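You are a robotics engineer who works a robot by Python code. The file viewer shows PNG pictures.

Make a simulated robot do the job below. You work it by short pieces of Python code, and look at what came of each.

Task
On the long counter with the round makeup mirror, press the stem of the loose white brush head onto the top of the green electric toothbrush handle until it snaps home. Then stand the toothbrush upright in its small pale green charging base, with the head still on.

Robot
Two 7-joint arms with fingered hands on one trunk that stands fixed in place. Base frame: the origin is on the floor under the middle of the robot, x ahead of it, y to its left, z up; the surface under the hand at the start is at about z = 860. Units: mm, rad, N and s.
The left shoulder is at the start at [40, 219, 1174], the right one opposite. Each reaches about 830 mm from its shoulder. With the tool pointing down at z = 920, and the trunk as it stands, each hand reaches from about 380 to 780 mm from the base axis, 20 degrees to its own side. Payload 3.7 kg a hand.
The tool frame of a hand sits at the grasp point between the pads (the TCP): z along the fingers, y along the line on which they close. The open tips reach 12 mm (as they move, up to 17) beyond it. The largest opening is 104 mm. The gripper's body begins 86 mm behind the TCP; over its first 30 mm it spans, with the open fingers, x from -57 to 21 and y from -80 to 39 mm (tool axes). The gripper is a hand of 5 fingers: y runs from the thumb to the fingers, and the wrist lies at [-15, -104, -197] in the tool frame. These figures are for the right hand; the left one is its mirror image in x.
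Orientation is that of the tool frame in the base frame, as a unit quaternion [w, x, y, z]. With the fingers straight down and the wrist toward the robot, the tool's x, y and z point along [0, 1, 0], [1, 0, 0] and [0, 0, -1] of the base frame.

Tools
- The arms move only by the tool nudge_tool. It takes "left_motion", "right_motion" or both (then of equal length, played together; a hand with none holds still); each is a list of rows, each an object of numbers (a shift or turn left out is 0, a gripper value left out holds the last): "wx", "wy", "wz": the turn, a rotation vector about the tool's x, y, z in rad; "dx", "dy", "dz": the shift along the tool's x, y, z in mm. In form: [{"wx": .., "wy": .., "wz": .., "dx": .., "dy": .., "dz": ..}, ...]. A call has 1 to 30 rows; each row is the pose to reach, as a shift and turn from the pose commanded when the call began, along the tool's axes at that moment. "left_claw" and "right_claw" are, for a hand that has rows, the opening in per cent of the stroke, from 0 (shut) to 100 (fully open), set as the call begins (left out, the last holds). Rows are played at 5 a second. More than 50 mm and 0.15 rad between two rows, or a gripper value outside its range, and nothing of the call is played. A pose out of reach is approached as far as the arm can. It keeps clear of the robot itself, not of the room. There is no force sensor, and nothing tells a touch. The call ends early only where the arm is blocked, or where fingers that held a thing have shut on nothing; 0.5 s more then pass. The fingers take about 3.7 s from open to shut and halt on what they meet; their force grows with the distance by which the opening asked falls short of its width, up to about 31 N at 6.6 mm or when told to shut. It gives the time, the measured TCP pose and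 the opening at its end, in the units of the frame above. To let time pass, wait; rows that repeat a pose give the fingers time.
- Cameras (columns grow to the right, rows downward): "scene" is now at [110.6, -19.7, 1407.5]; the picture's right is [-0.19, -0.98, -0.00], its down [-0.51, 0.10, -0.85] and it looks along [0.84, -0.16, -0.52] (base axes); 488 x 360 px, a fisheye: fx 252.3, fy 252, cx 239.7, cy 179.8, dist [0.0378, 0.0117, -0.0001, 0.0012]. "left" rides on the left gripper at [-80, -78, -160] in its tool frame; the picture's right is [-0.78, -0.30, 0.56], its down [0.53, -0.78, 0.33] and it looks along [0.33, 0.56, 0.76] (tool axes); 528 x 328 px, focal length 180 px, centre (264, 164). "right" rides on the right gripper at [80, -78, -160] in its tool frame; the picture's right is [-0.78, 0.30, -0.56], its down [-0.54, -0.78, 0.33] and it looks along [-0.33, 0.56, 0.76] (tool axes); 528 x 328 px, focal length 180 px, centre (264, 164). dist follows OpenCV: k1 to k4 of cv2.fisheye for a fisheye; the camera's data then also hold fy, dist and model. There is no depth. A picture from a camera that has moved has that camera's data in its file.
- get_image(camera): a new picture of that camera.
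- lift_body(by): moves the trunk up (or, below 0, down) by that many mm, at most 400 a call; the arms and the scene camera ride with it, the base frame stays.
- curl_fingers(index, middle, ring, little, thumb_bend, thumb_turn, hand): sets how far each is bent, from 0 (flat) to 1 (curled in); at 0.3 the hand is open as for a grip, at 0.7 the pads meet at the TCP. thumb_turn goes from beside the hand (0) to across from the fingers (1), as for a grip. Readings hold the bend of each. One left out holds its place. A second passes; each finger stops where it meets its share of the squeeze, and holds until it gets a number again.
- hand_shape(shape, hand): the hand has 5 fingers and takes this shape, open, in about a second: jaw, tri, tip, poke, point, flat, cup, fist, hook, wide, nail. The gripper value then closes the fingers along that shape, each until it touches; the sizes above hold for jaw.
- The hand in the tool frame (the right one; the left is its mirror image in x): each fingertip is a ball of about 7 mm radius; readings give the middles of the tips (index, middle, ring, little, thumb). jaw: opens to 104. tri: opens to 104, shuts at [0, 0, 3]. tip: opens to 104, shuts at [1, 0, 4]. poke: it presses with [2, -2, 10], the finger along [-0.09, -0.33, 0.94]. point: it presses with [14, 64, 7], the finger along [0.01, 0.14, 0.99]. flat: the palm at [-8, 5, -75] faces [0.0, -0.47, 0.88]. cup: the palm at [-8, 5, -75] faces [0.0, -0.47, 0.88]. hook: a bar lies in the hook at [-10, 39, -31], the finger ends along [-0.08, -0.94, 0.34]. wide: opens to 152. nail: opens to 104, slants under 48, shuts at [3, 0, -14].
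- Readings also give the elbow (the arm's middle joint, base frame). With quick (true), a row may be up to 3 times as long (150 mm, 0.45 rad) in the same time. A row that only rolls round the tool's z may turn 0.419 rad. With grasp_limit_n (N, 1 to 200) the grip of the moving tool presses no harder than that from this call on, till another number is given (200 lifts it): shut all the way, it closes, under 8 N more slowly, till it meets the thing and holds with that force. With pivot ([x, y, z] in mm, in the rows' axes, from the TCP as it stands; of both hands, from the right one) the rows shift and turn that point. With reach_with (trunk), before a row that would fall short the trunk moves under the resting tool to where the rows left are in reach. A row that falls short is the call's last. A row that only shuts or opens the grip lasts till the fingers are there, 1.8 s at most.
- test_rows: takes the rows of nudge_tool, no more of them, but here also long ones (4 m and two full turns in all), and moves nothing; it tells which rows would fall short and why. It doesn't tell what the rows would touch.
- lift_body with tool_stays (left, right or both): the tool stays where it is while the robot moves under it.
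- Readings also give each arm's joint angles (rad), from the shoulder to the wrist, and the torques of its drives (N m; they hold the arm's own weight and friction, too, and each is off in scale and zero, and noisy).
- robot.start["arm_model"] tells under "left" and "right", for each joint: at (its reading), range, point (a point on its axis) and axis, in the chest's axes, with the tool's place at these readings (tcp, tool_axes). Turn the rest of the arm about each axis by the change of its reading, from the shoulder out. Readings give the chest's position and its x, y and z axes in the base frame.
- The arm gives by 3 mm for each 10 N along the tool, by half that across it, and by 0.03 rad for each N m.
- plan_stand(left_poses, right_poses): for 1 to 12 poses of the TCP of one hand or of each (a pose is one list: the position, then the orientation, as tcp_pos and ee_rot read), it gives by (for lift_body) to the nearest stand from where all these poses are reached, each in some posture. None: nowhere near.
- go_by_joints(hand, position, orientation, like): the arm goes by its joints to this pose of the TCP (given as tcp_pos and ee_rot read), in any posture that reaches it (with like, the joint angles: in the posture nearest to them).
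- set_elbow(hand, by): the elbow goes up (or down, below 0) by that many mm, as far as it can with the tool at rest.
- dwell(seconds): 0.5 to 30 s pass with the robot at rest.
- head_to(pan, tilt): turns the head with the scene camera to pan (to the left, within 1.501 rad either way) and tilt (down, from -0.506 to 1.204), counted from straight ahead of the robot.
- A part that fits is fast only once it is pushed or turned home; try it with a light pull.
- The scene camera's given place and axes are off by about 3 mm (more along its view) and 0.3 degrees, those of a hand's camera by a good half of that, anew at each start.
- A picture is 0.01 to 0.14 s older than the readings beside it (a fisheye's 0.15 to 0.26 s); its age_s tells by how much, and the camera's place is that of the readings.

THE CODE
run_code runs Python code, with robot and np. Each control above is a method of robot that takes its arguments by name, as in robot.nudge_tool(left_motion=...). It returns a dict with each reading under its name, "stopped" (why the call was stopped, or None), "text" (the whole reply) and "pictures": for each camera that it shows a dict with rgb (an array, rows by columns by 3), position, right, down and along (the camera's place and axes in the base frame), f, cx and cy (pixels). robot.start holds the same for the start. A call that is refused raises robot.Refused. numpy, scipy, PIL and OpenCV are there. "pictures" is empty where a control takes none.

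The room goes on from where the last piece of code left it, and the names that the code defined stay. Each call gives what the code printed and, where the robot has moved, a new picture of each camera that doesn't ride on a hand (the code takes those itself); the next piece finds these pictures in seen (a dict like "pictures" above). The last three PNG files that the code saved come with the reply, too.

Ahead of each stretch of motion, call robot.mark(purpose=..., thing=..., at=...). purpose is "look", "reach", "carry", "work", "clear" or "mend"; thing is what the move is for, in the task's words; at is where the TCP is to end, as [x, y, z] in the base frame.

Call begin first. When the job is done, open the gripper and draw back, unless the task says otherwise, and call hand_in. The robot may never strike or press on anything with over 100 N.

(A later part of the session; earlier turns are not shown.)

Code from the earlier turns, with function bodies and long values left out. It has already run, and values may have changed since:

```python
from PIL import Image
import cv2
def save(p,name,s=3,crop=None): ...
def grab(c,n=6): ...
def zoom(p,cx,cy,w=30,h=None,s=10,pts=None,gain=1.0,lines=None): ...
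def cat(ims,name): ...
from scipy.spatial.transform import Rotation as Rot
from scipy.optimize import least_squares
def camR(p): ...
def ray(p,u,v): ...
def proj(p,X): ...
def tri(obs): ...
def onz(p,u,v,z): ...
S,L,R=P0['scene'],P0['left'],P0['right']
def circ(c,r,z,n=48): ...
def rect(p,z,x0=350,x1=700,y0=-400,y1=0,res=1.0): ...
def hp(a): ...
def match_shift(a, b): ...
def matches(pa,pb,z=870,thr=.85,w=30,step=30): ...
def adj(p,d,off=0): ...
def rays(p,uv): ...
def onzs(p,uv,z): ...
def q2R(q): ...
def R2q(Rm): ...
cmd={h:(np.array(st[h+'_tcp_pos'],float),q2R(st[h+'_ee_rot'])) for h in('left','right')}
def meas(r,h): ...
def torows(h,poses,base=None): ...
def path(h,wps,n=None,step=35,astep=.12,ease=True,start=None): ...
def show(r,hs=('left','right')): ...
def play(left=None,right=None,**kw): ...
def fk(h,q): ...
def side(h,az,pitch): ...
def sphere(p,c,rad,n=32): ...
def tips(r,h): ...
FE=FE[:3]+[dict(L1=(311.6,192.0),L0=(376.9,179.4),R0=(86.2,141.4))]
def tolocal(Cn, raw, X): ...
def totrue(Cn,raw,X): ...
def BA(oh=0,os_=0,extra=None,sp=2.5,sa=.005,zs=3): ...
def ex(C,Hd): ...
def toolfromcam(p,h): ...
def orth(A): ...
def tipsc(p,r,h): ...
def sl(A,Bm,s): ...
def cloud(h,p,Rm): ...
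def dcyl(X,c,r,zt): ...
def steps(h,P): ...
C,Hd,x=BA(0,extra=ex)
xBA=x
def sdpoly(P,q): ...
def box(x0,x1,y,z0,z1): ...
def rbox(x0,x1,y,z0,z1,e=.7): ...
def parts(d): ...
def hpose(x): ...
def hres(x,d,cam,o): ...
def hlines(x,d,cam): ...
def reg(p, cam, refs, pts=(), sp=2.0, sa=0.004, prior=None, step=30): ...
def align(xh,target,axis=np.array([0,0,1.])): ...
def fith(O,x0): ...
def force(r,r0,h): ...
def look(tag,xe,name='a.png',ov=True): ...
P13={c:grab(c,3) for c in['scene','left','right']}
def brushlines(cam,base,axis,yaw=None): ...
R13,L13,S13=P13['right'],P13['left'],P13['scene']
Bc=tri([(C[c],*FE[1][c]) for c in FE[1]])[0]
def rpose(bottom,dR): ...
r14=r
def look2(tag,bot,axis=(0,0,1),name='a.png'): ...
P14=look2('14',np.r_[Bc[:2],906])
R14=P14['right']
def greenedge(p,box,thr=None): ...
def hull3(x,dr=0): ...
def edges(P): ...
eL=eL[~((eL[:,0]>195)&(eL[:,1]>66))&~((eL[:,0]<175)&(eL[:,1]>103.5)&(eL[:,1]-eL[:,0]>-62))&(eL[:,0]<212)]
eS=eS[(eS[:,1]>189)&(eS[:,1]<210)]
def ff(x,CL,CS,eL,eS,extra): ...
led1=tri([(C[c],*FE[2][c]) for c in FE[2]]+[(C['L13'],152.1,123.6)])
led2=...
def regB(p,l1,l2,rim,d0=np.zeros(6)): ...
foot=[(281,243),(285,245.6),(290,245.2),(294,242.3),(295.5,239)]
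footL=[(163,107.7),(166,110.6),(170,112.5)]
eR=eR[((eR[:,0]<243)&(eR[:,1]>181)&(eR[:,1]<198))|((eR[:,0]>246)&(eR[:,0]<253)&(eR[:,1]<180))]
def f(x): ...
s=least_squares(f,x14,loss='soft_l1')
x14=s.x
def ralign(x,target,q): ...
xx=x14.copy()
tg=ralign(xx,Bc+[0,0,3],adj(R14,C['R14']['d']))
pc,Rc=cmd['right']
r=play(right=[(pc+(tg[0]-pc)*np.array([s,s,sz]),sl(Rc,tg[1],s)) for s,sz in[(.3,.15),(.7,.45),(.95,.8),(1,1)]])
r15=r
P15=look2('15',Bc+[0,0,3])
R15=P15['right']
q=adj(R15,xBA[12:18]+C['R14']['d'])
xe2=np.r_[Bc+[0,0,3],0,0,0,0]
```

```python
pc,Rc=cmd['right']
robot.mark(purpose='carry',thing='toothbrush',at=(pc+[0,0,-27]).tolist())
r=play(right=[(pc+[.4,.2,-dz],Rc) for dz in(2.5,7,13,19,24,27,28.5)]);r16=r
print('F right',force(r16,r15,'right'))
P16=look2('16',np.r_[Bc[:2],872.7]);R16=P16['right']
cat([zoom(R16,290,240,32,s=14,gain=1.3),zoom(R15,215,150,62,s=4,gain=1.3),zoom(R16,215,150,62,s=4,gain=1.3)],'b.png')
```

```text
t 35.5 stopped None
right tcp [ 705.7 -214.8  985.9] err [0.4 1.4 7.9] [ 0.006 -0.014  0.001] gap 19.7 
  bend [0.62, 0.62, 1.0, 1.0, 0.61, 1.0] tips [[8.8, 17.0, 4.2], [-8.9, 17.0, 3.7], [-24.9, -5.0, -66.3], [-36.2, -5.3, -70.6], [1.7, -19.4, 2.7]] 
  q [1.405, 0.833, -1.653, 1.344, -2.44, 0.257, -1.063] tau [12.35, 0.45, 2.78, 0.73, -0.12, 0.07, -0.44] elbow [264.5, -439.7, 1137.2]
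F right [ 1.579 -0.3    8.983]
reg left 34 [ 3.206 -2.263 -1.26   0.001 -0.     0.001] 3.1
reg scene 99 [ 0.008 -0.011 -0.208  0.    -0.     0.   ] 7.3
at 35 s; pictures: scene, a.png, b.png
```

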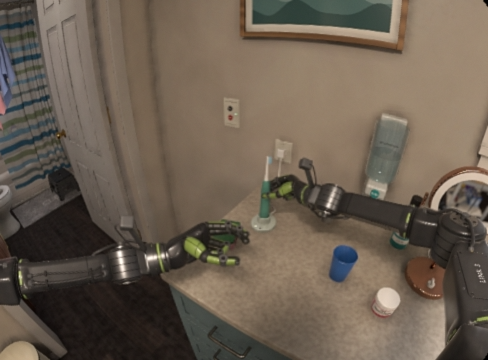

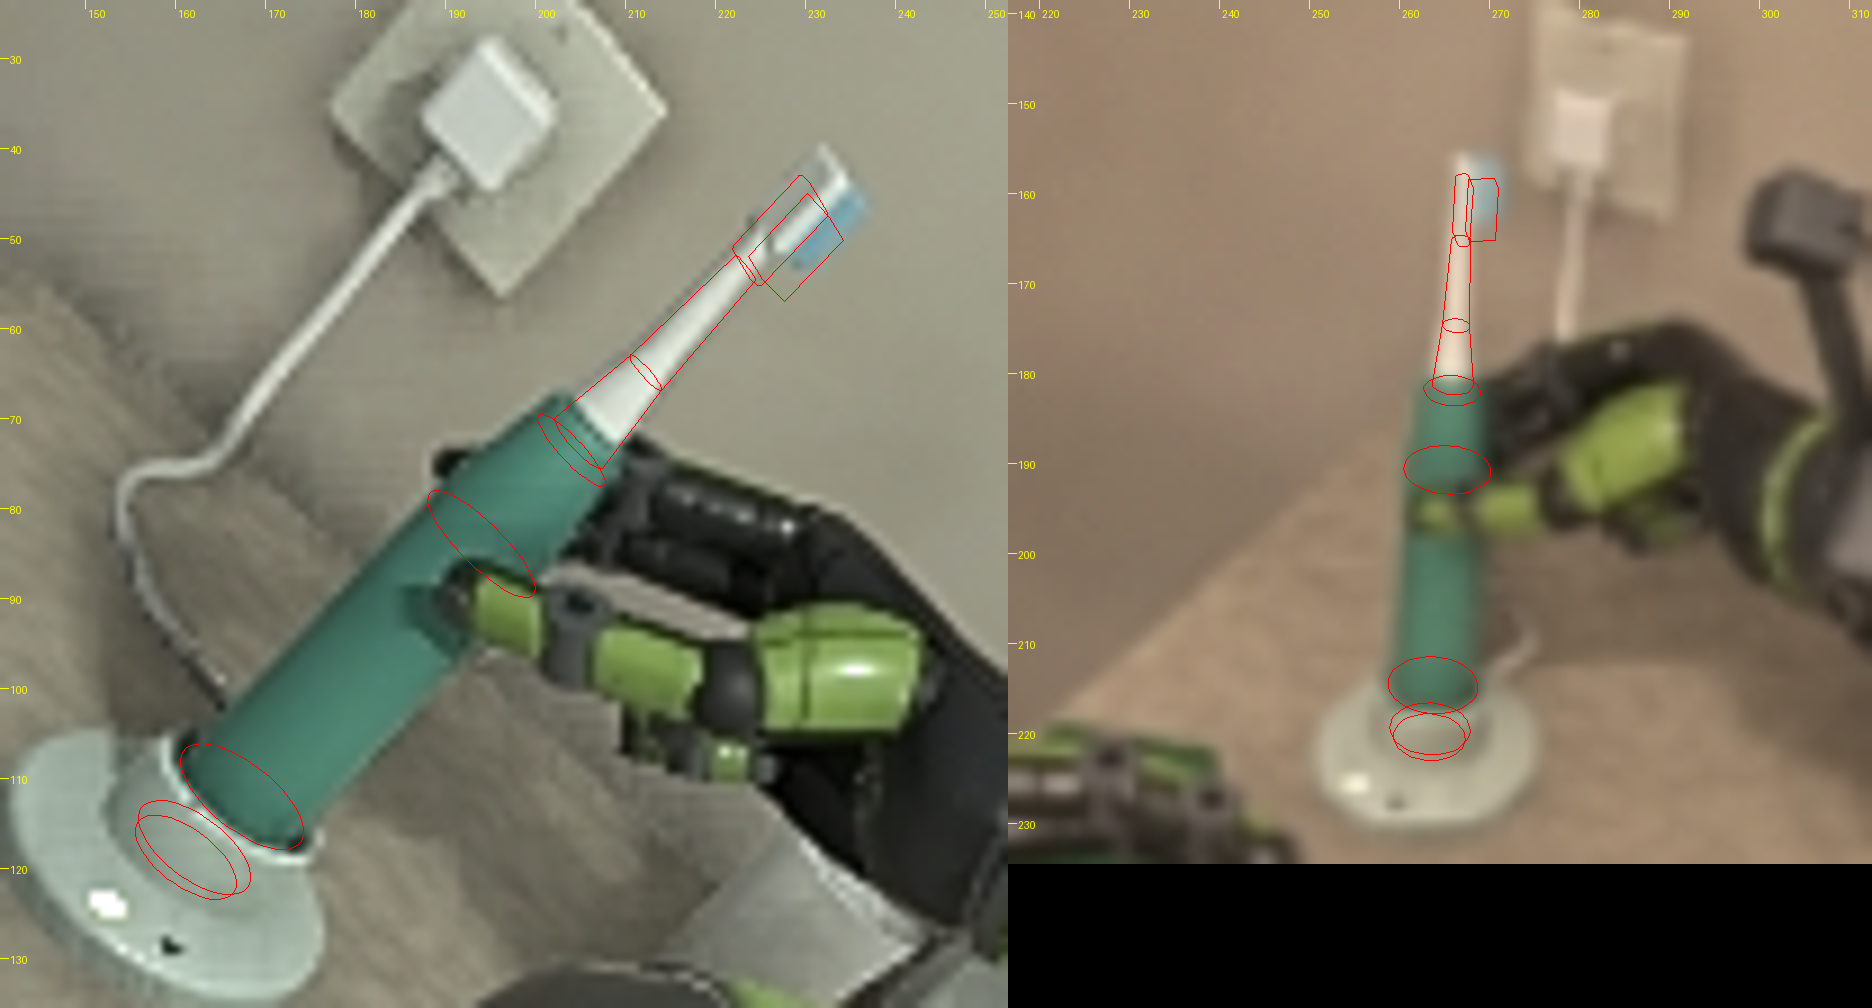

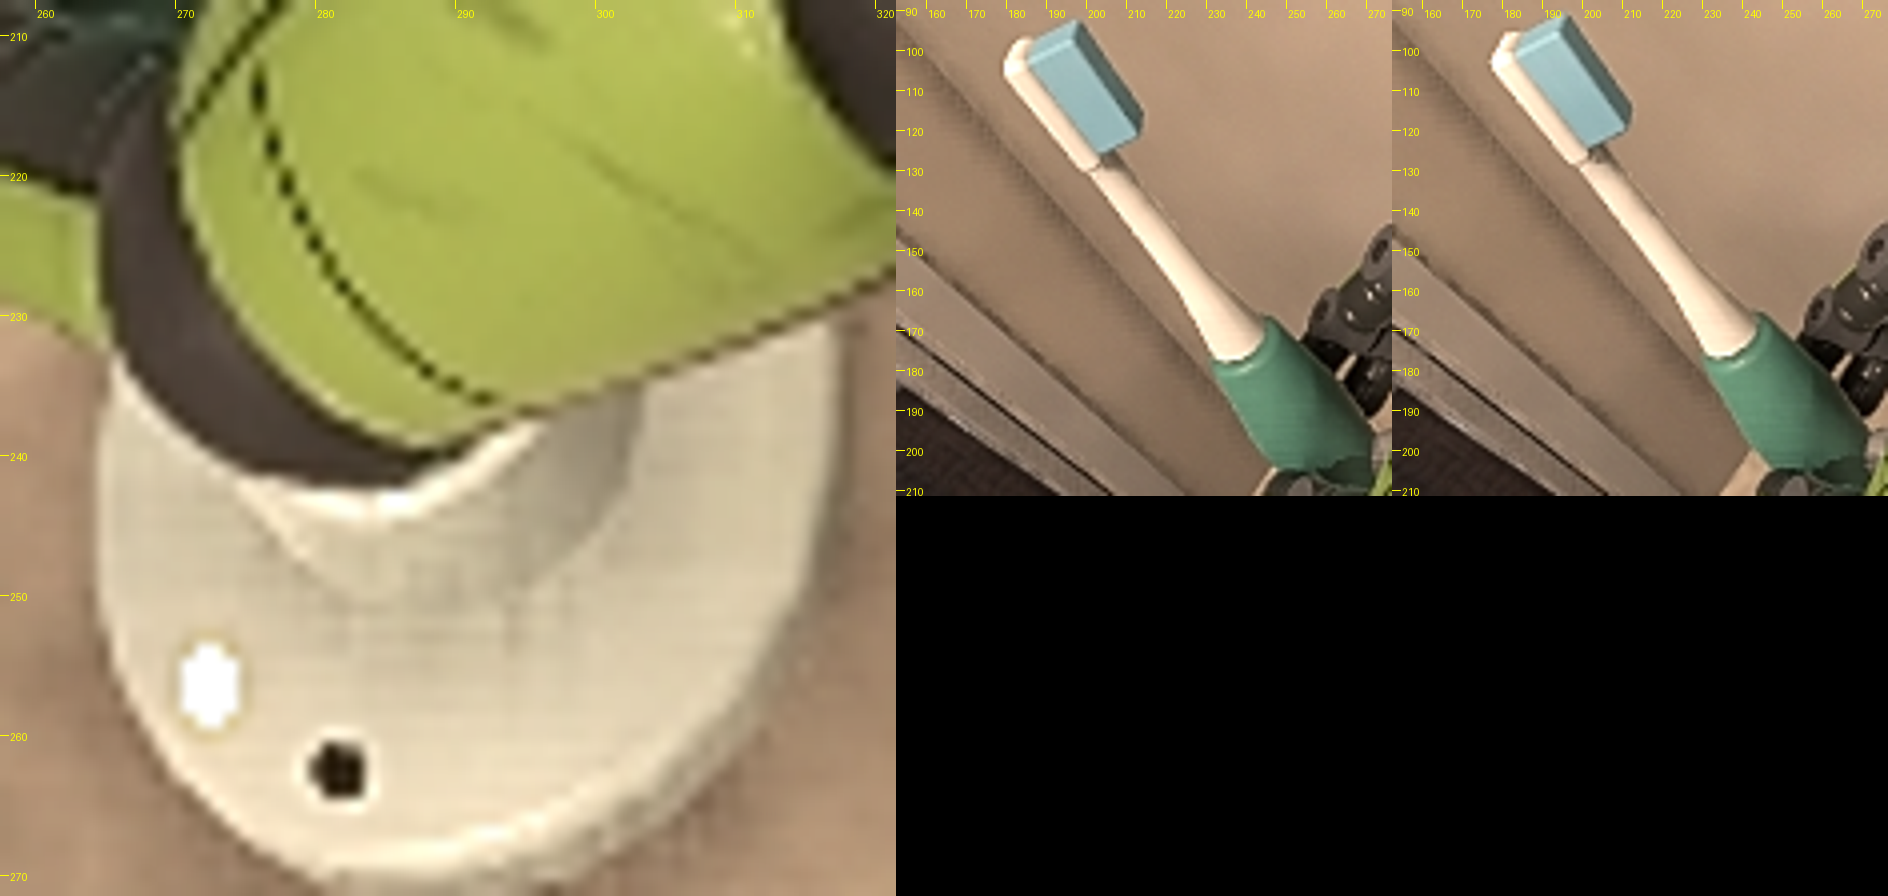

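```python
pc,Rc=cmd['right'];p1=pc+[0,0,5.5]
pend=p1-Rc[:,2]*135+[-15,0,5]
robot.mark(purpose='clear',thing='toothbrush',at=pend.tolist())
rows=[(pc+[0,0,4.5],Rc),(p1,Rc),(p1-Rc[:,2]*.5,Rc)]+path('right',[(p1-Rc[:,2]*50,Rc),(pend,Rc)],n=9,start=(p1-Rc[:,2]*.5,Rc))
print(pend,steps('right',rows))
r=play(right=rows,right_claw=80);r17=r
P17=look2('17',np.r_[Bc[:2],878]);R17=P17['right']
save(R17,'b.png',3)
cat([Image.fromarray(p['rgb']).crop((150,120,488,360)).resize((1014,720),Image.BICUBIC) for p in(S,P17['scene'])],'c.png')
```

```text
[ 631.416 -316.072 1057.748] (np.float64(21.294781756099376), 1.6402002562428356e-16)
t 38.3 stopped None
right tcp [ 630.6 -314.8 1059.9] err [-0.8  1.3  2.2] [ 0.002 -0.004  0.001] gap 81.9 
  bend [0.38, 0.38, 0.95, 0.96, 0.39, 0.98] tips [[9.1, 48.3, 5.1], [-7.5, 49.2, 4.1], [-25.4, -7.3, -54.9], [-36.5, -9.3, -60.2], [0.1, -50.0, 2.8]] 
  q [1.892, 1.175, -2.079, 1.609, -1.777, 0.201, -1.588] tau [13.71, -2.71, 6.18, -0.13, -0.07, -1.32, -0.15] elbow [176.2, -505.2, 1210.5]
reg left 35 [ 1.446 -0.258 -1.395  0.001  0.001 -0.001] 4.6
reg scene 138 [ 0.252  0.345 -0.121  0.    -0.     0.   ] 9.4
at 38 s; pictures: scene, a.png, b.png
```

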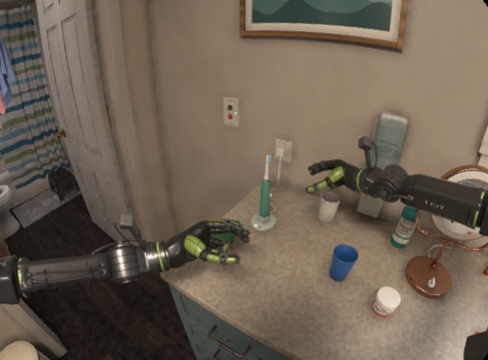

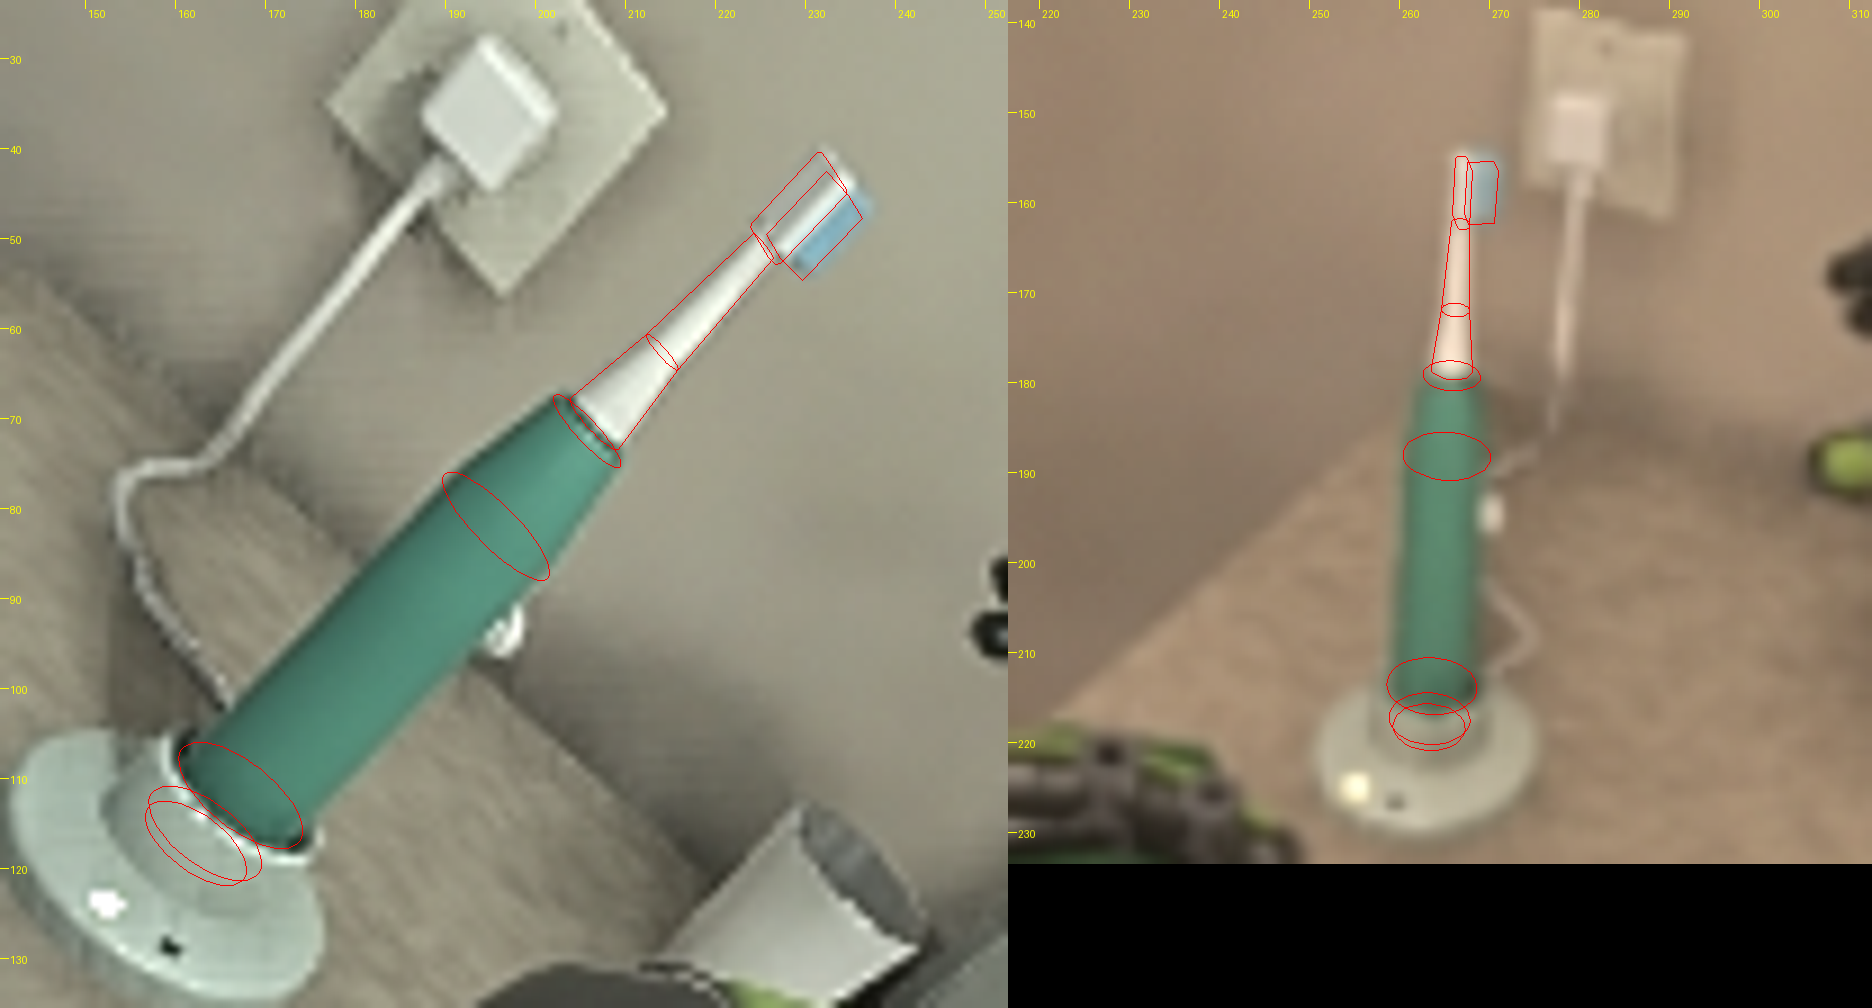

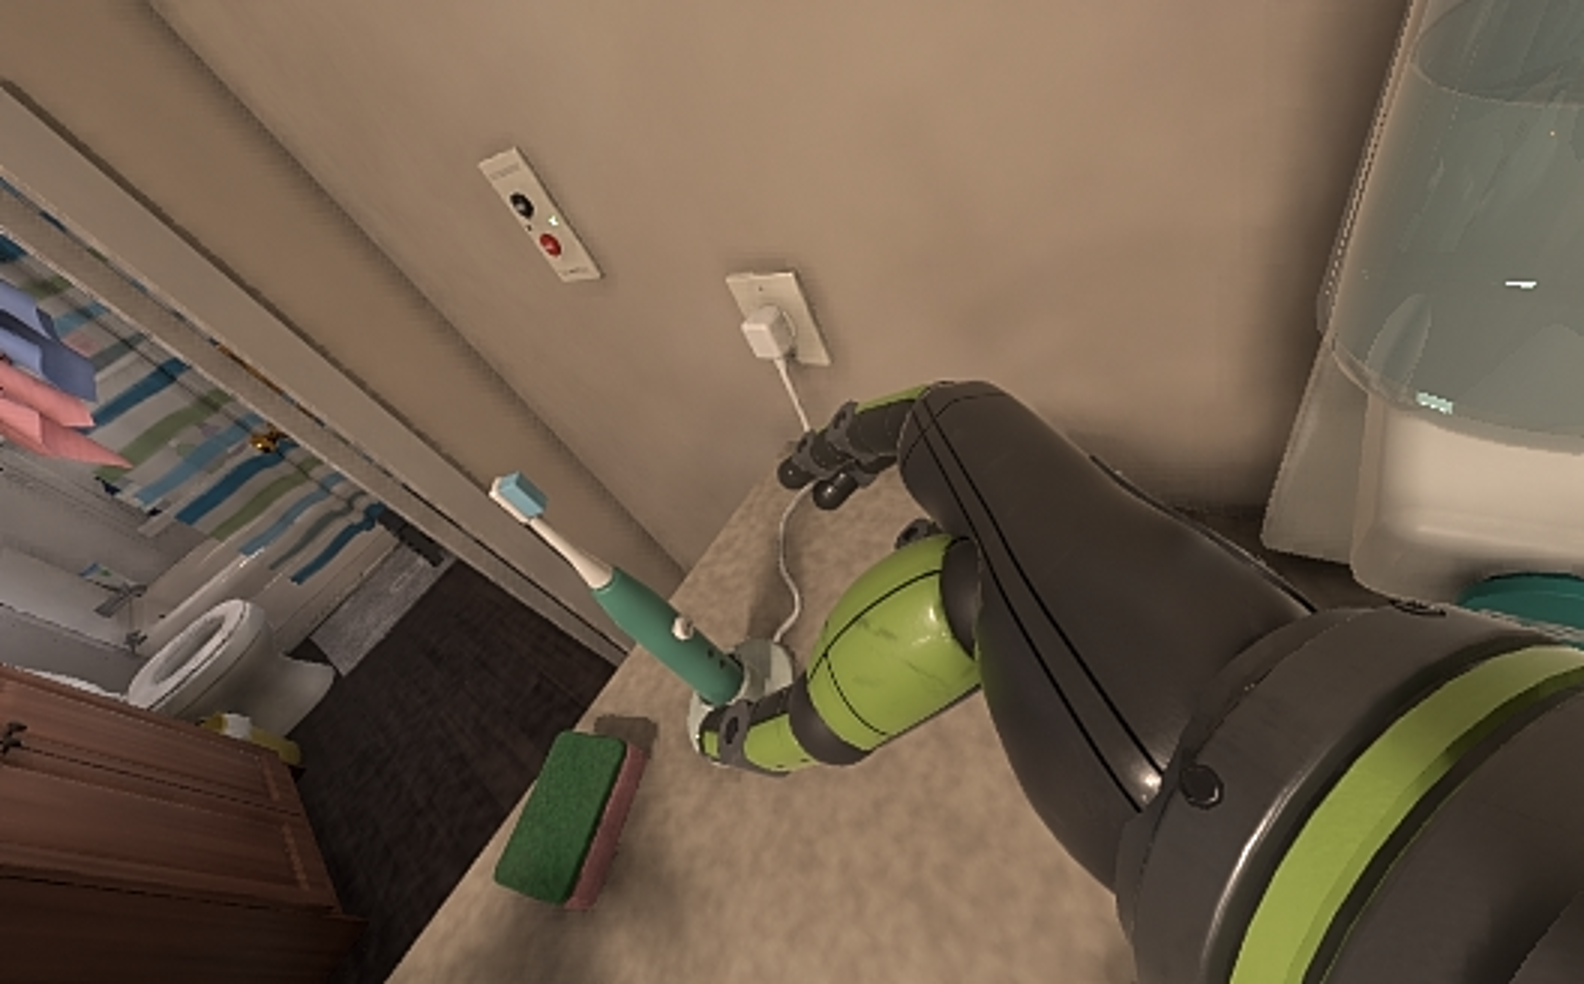

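```python
cat([zoom(p,428,225,60,80,s=5,gain=1.2) for p in(S,P13['scene'],P17['scene'])],'m1.png')
cat([zoom(p['left'],335,178,45,s=5,gain=1.1) for p in(P13,P14,P16,P17)],'m2.png')
save(P17['left'],'m3.png',3)
for r in (r14,r16,r17): print(fk('right',r['right_joint angles'])[2][3:])
```

```text
[[ 263.572 -443.98  1152.712]
 [ 353.231 -415.259 1134.673]
 [ 522.45  -317.33  1097.198]
 [ 570.648 -300.193 1077.099]]
[[ 264.591 -440.538 1135.031]
 [ 353.496 -412.348 1112.895]
 [ 521.601 -315.364 1068.571]
 [ 569.689 -299.305 1047.35 ]]
[[ 174.367 -505.204 1208.782]
 [ 267.113 -488.548 1191.186]
 [ 446.999 -414.442 1149.01 ]
 [ 494.984 -398.515 1127.456]]
at 38 s; pictures: m1.png, m2.png, m3.png
```

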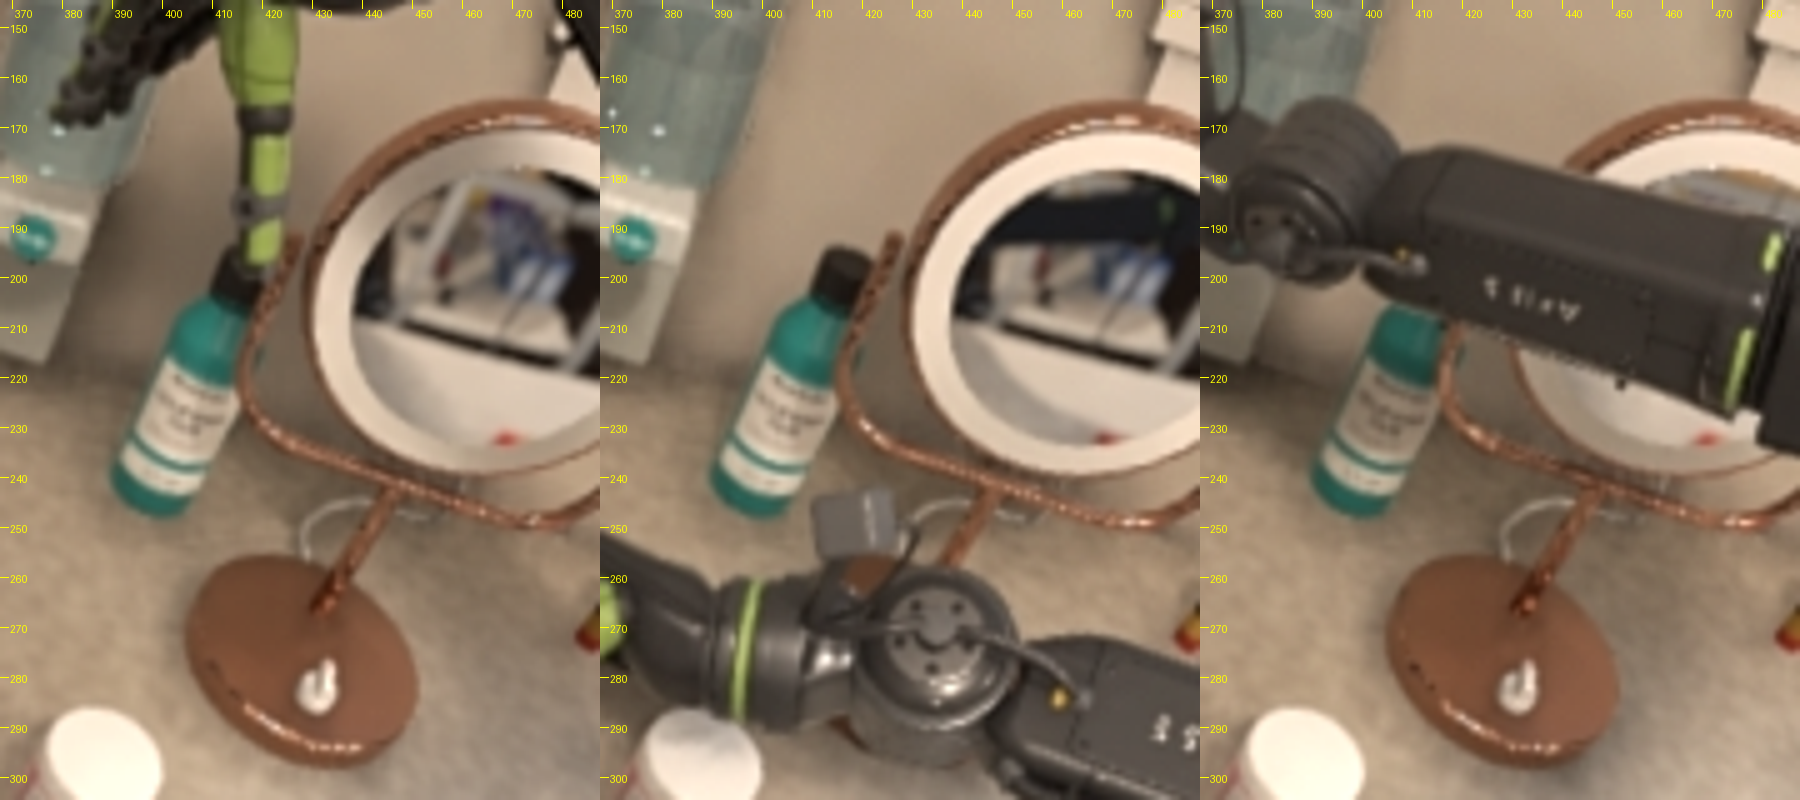

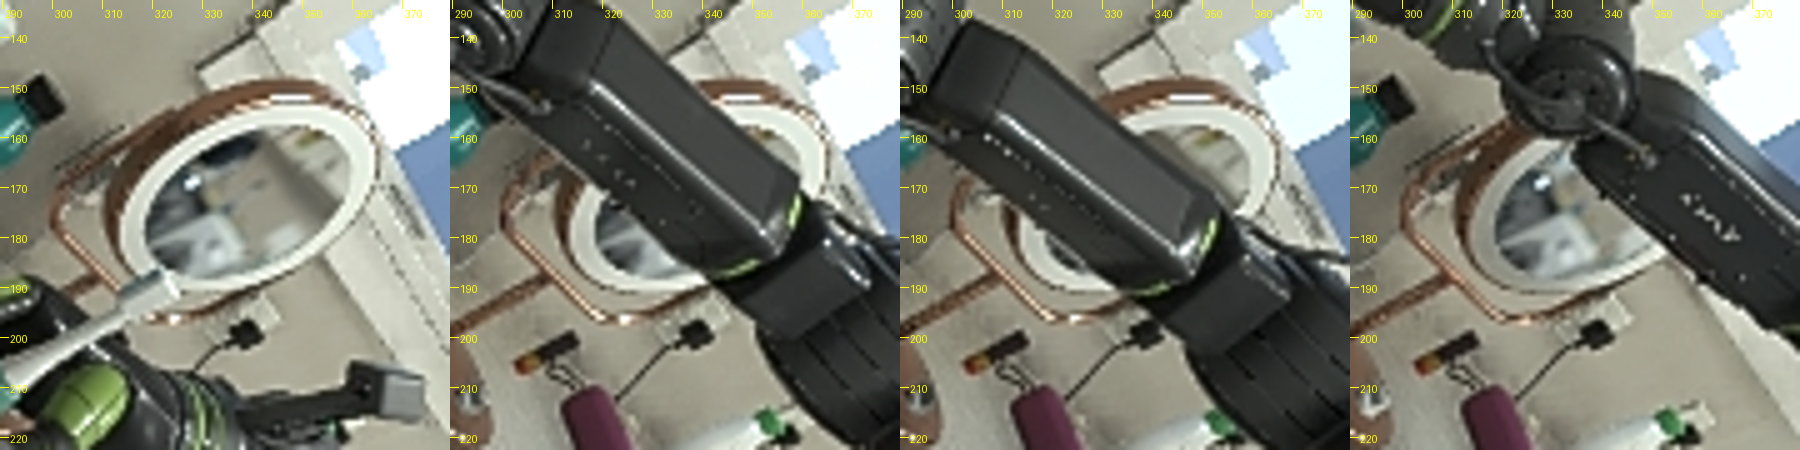

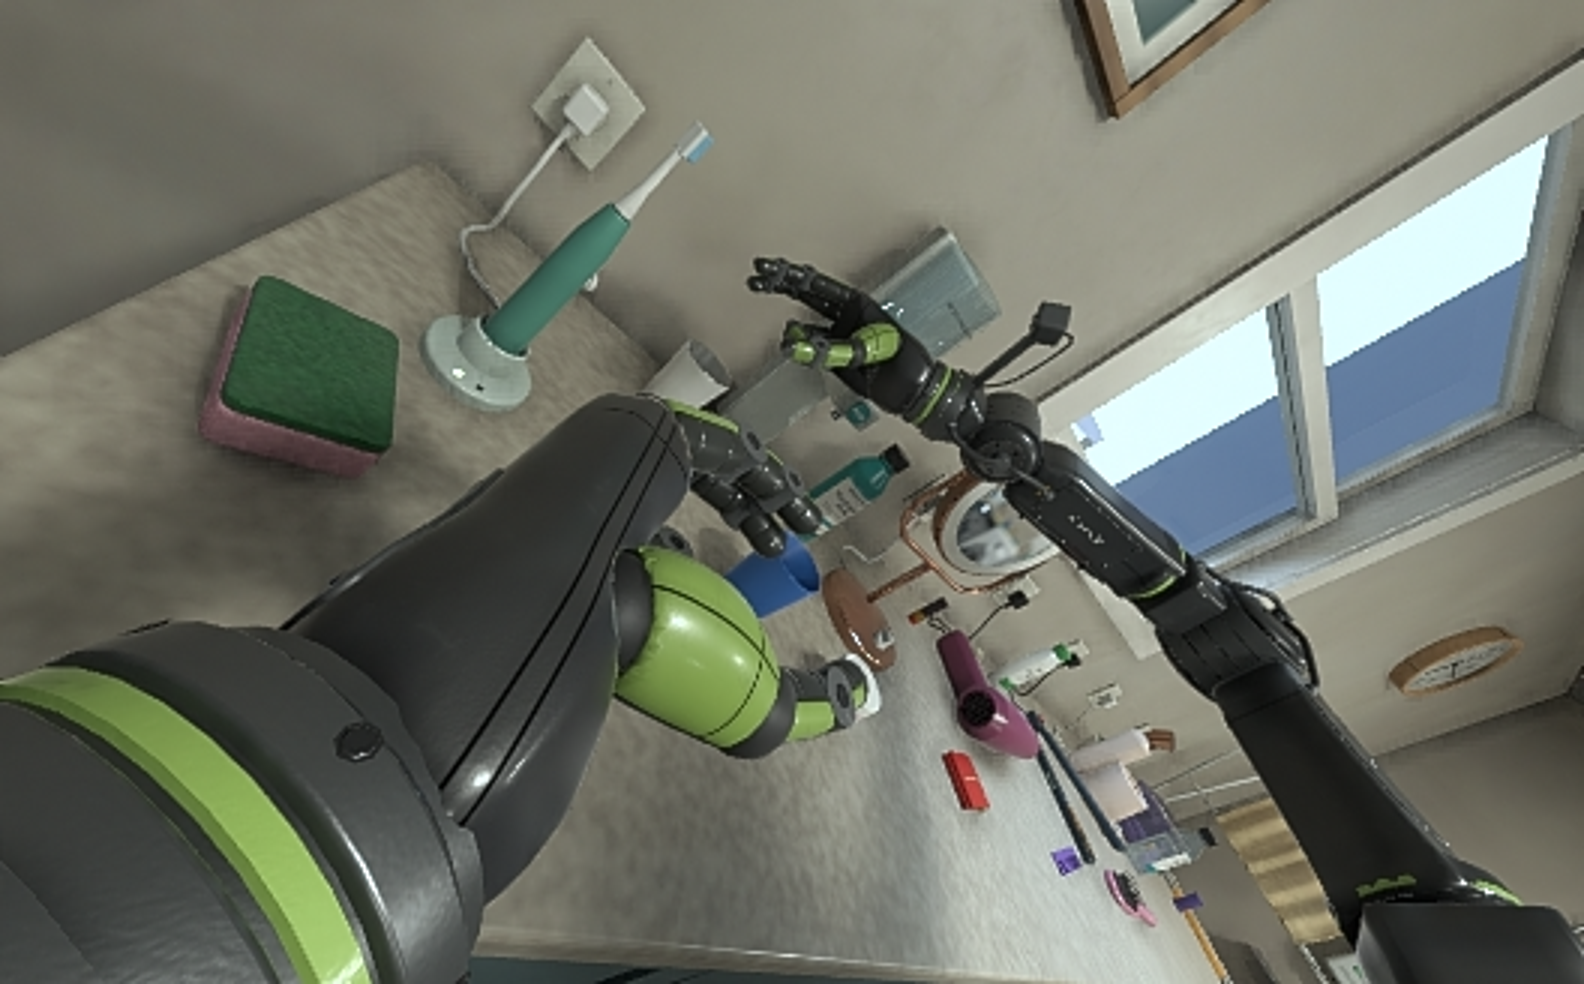

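Request:
hand_in()

```text
Handed in.
```

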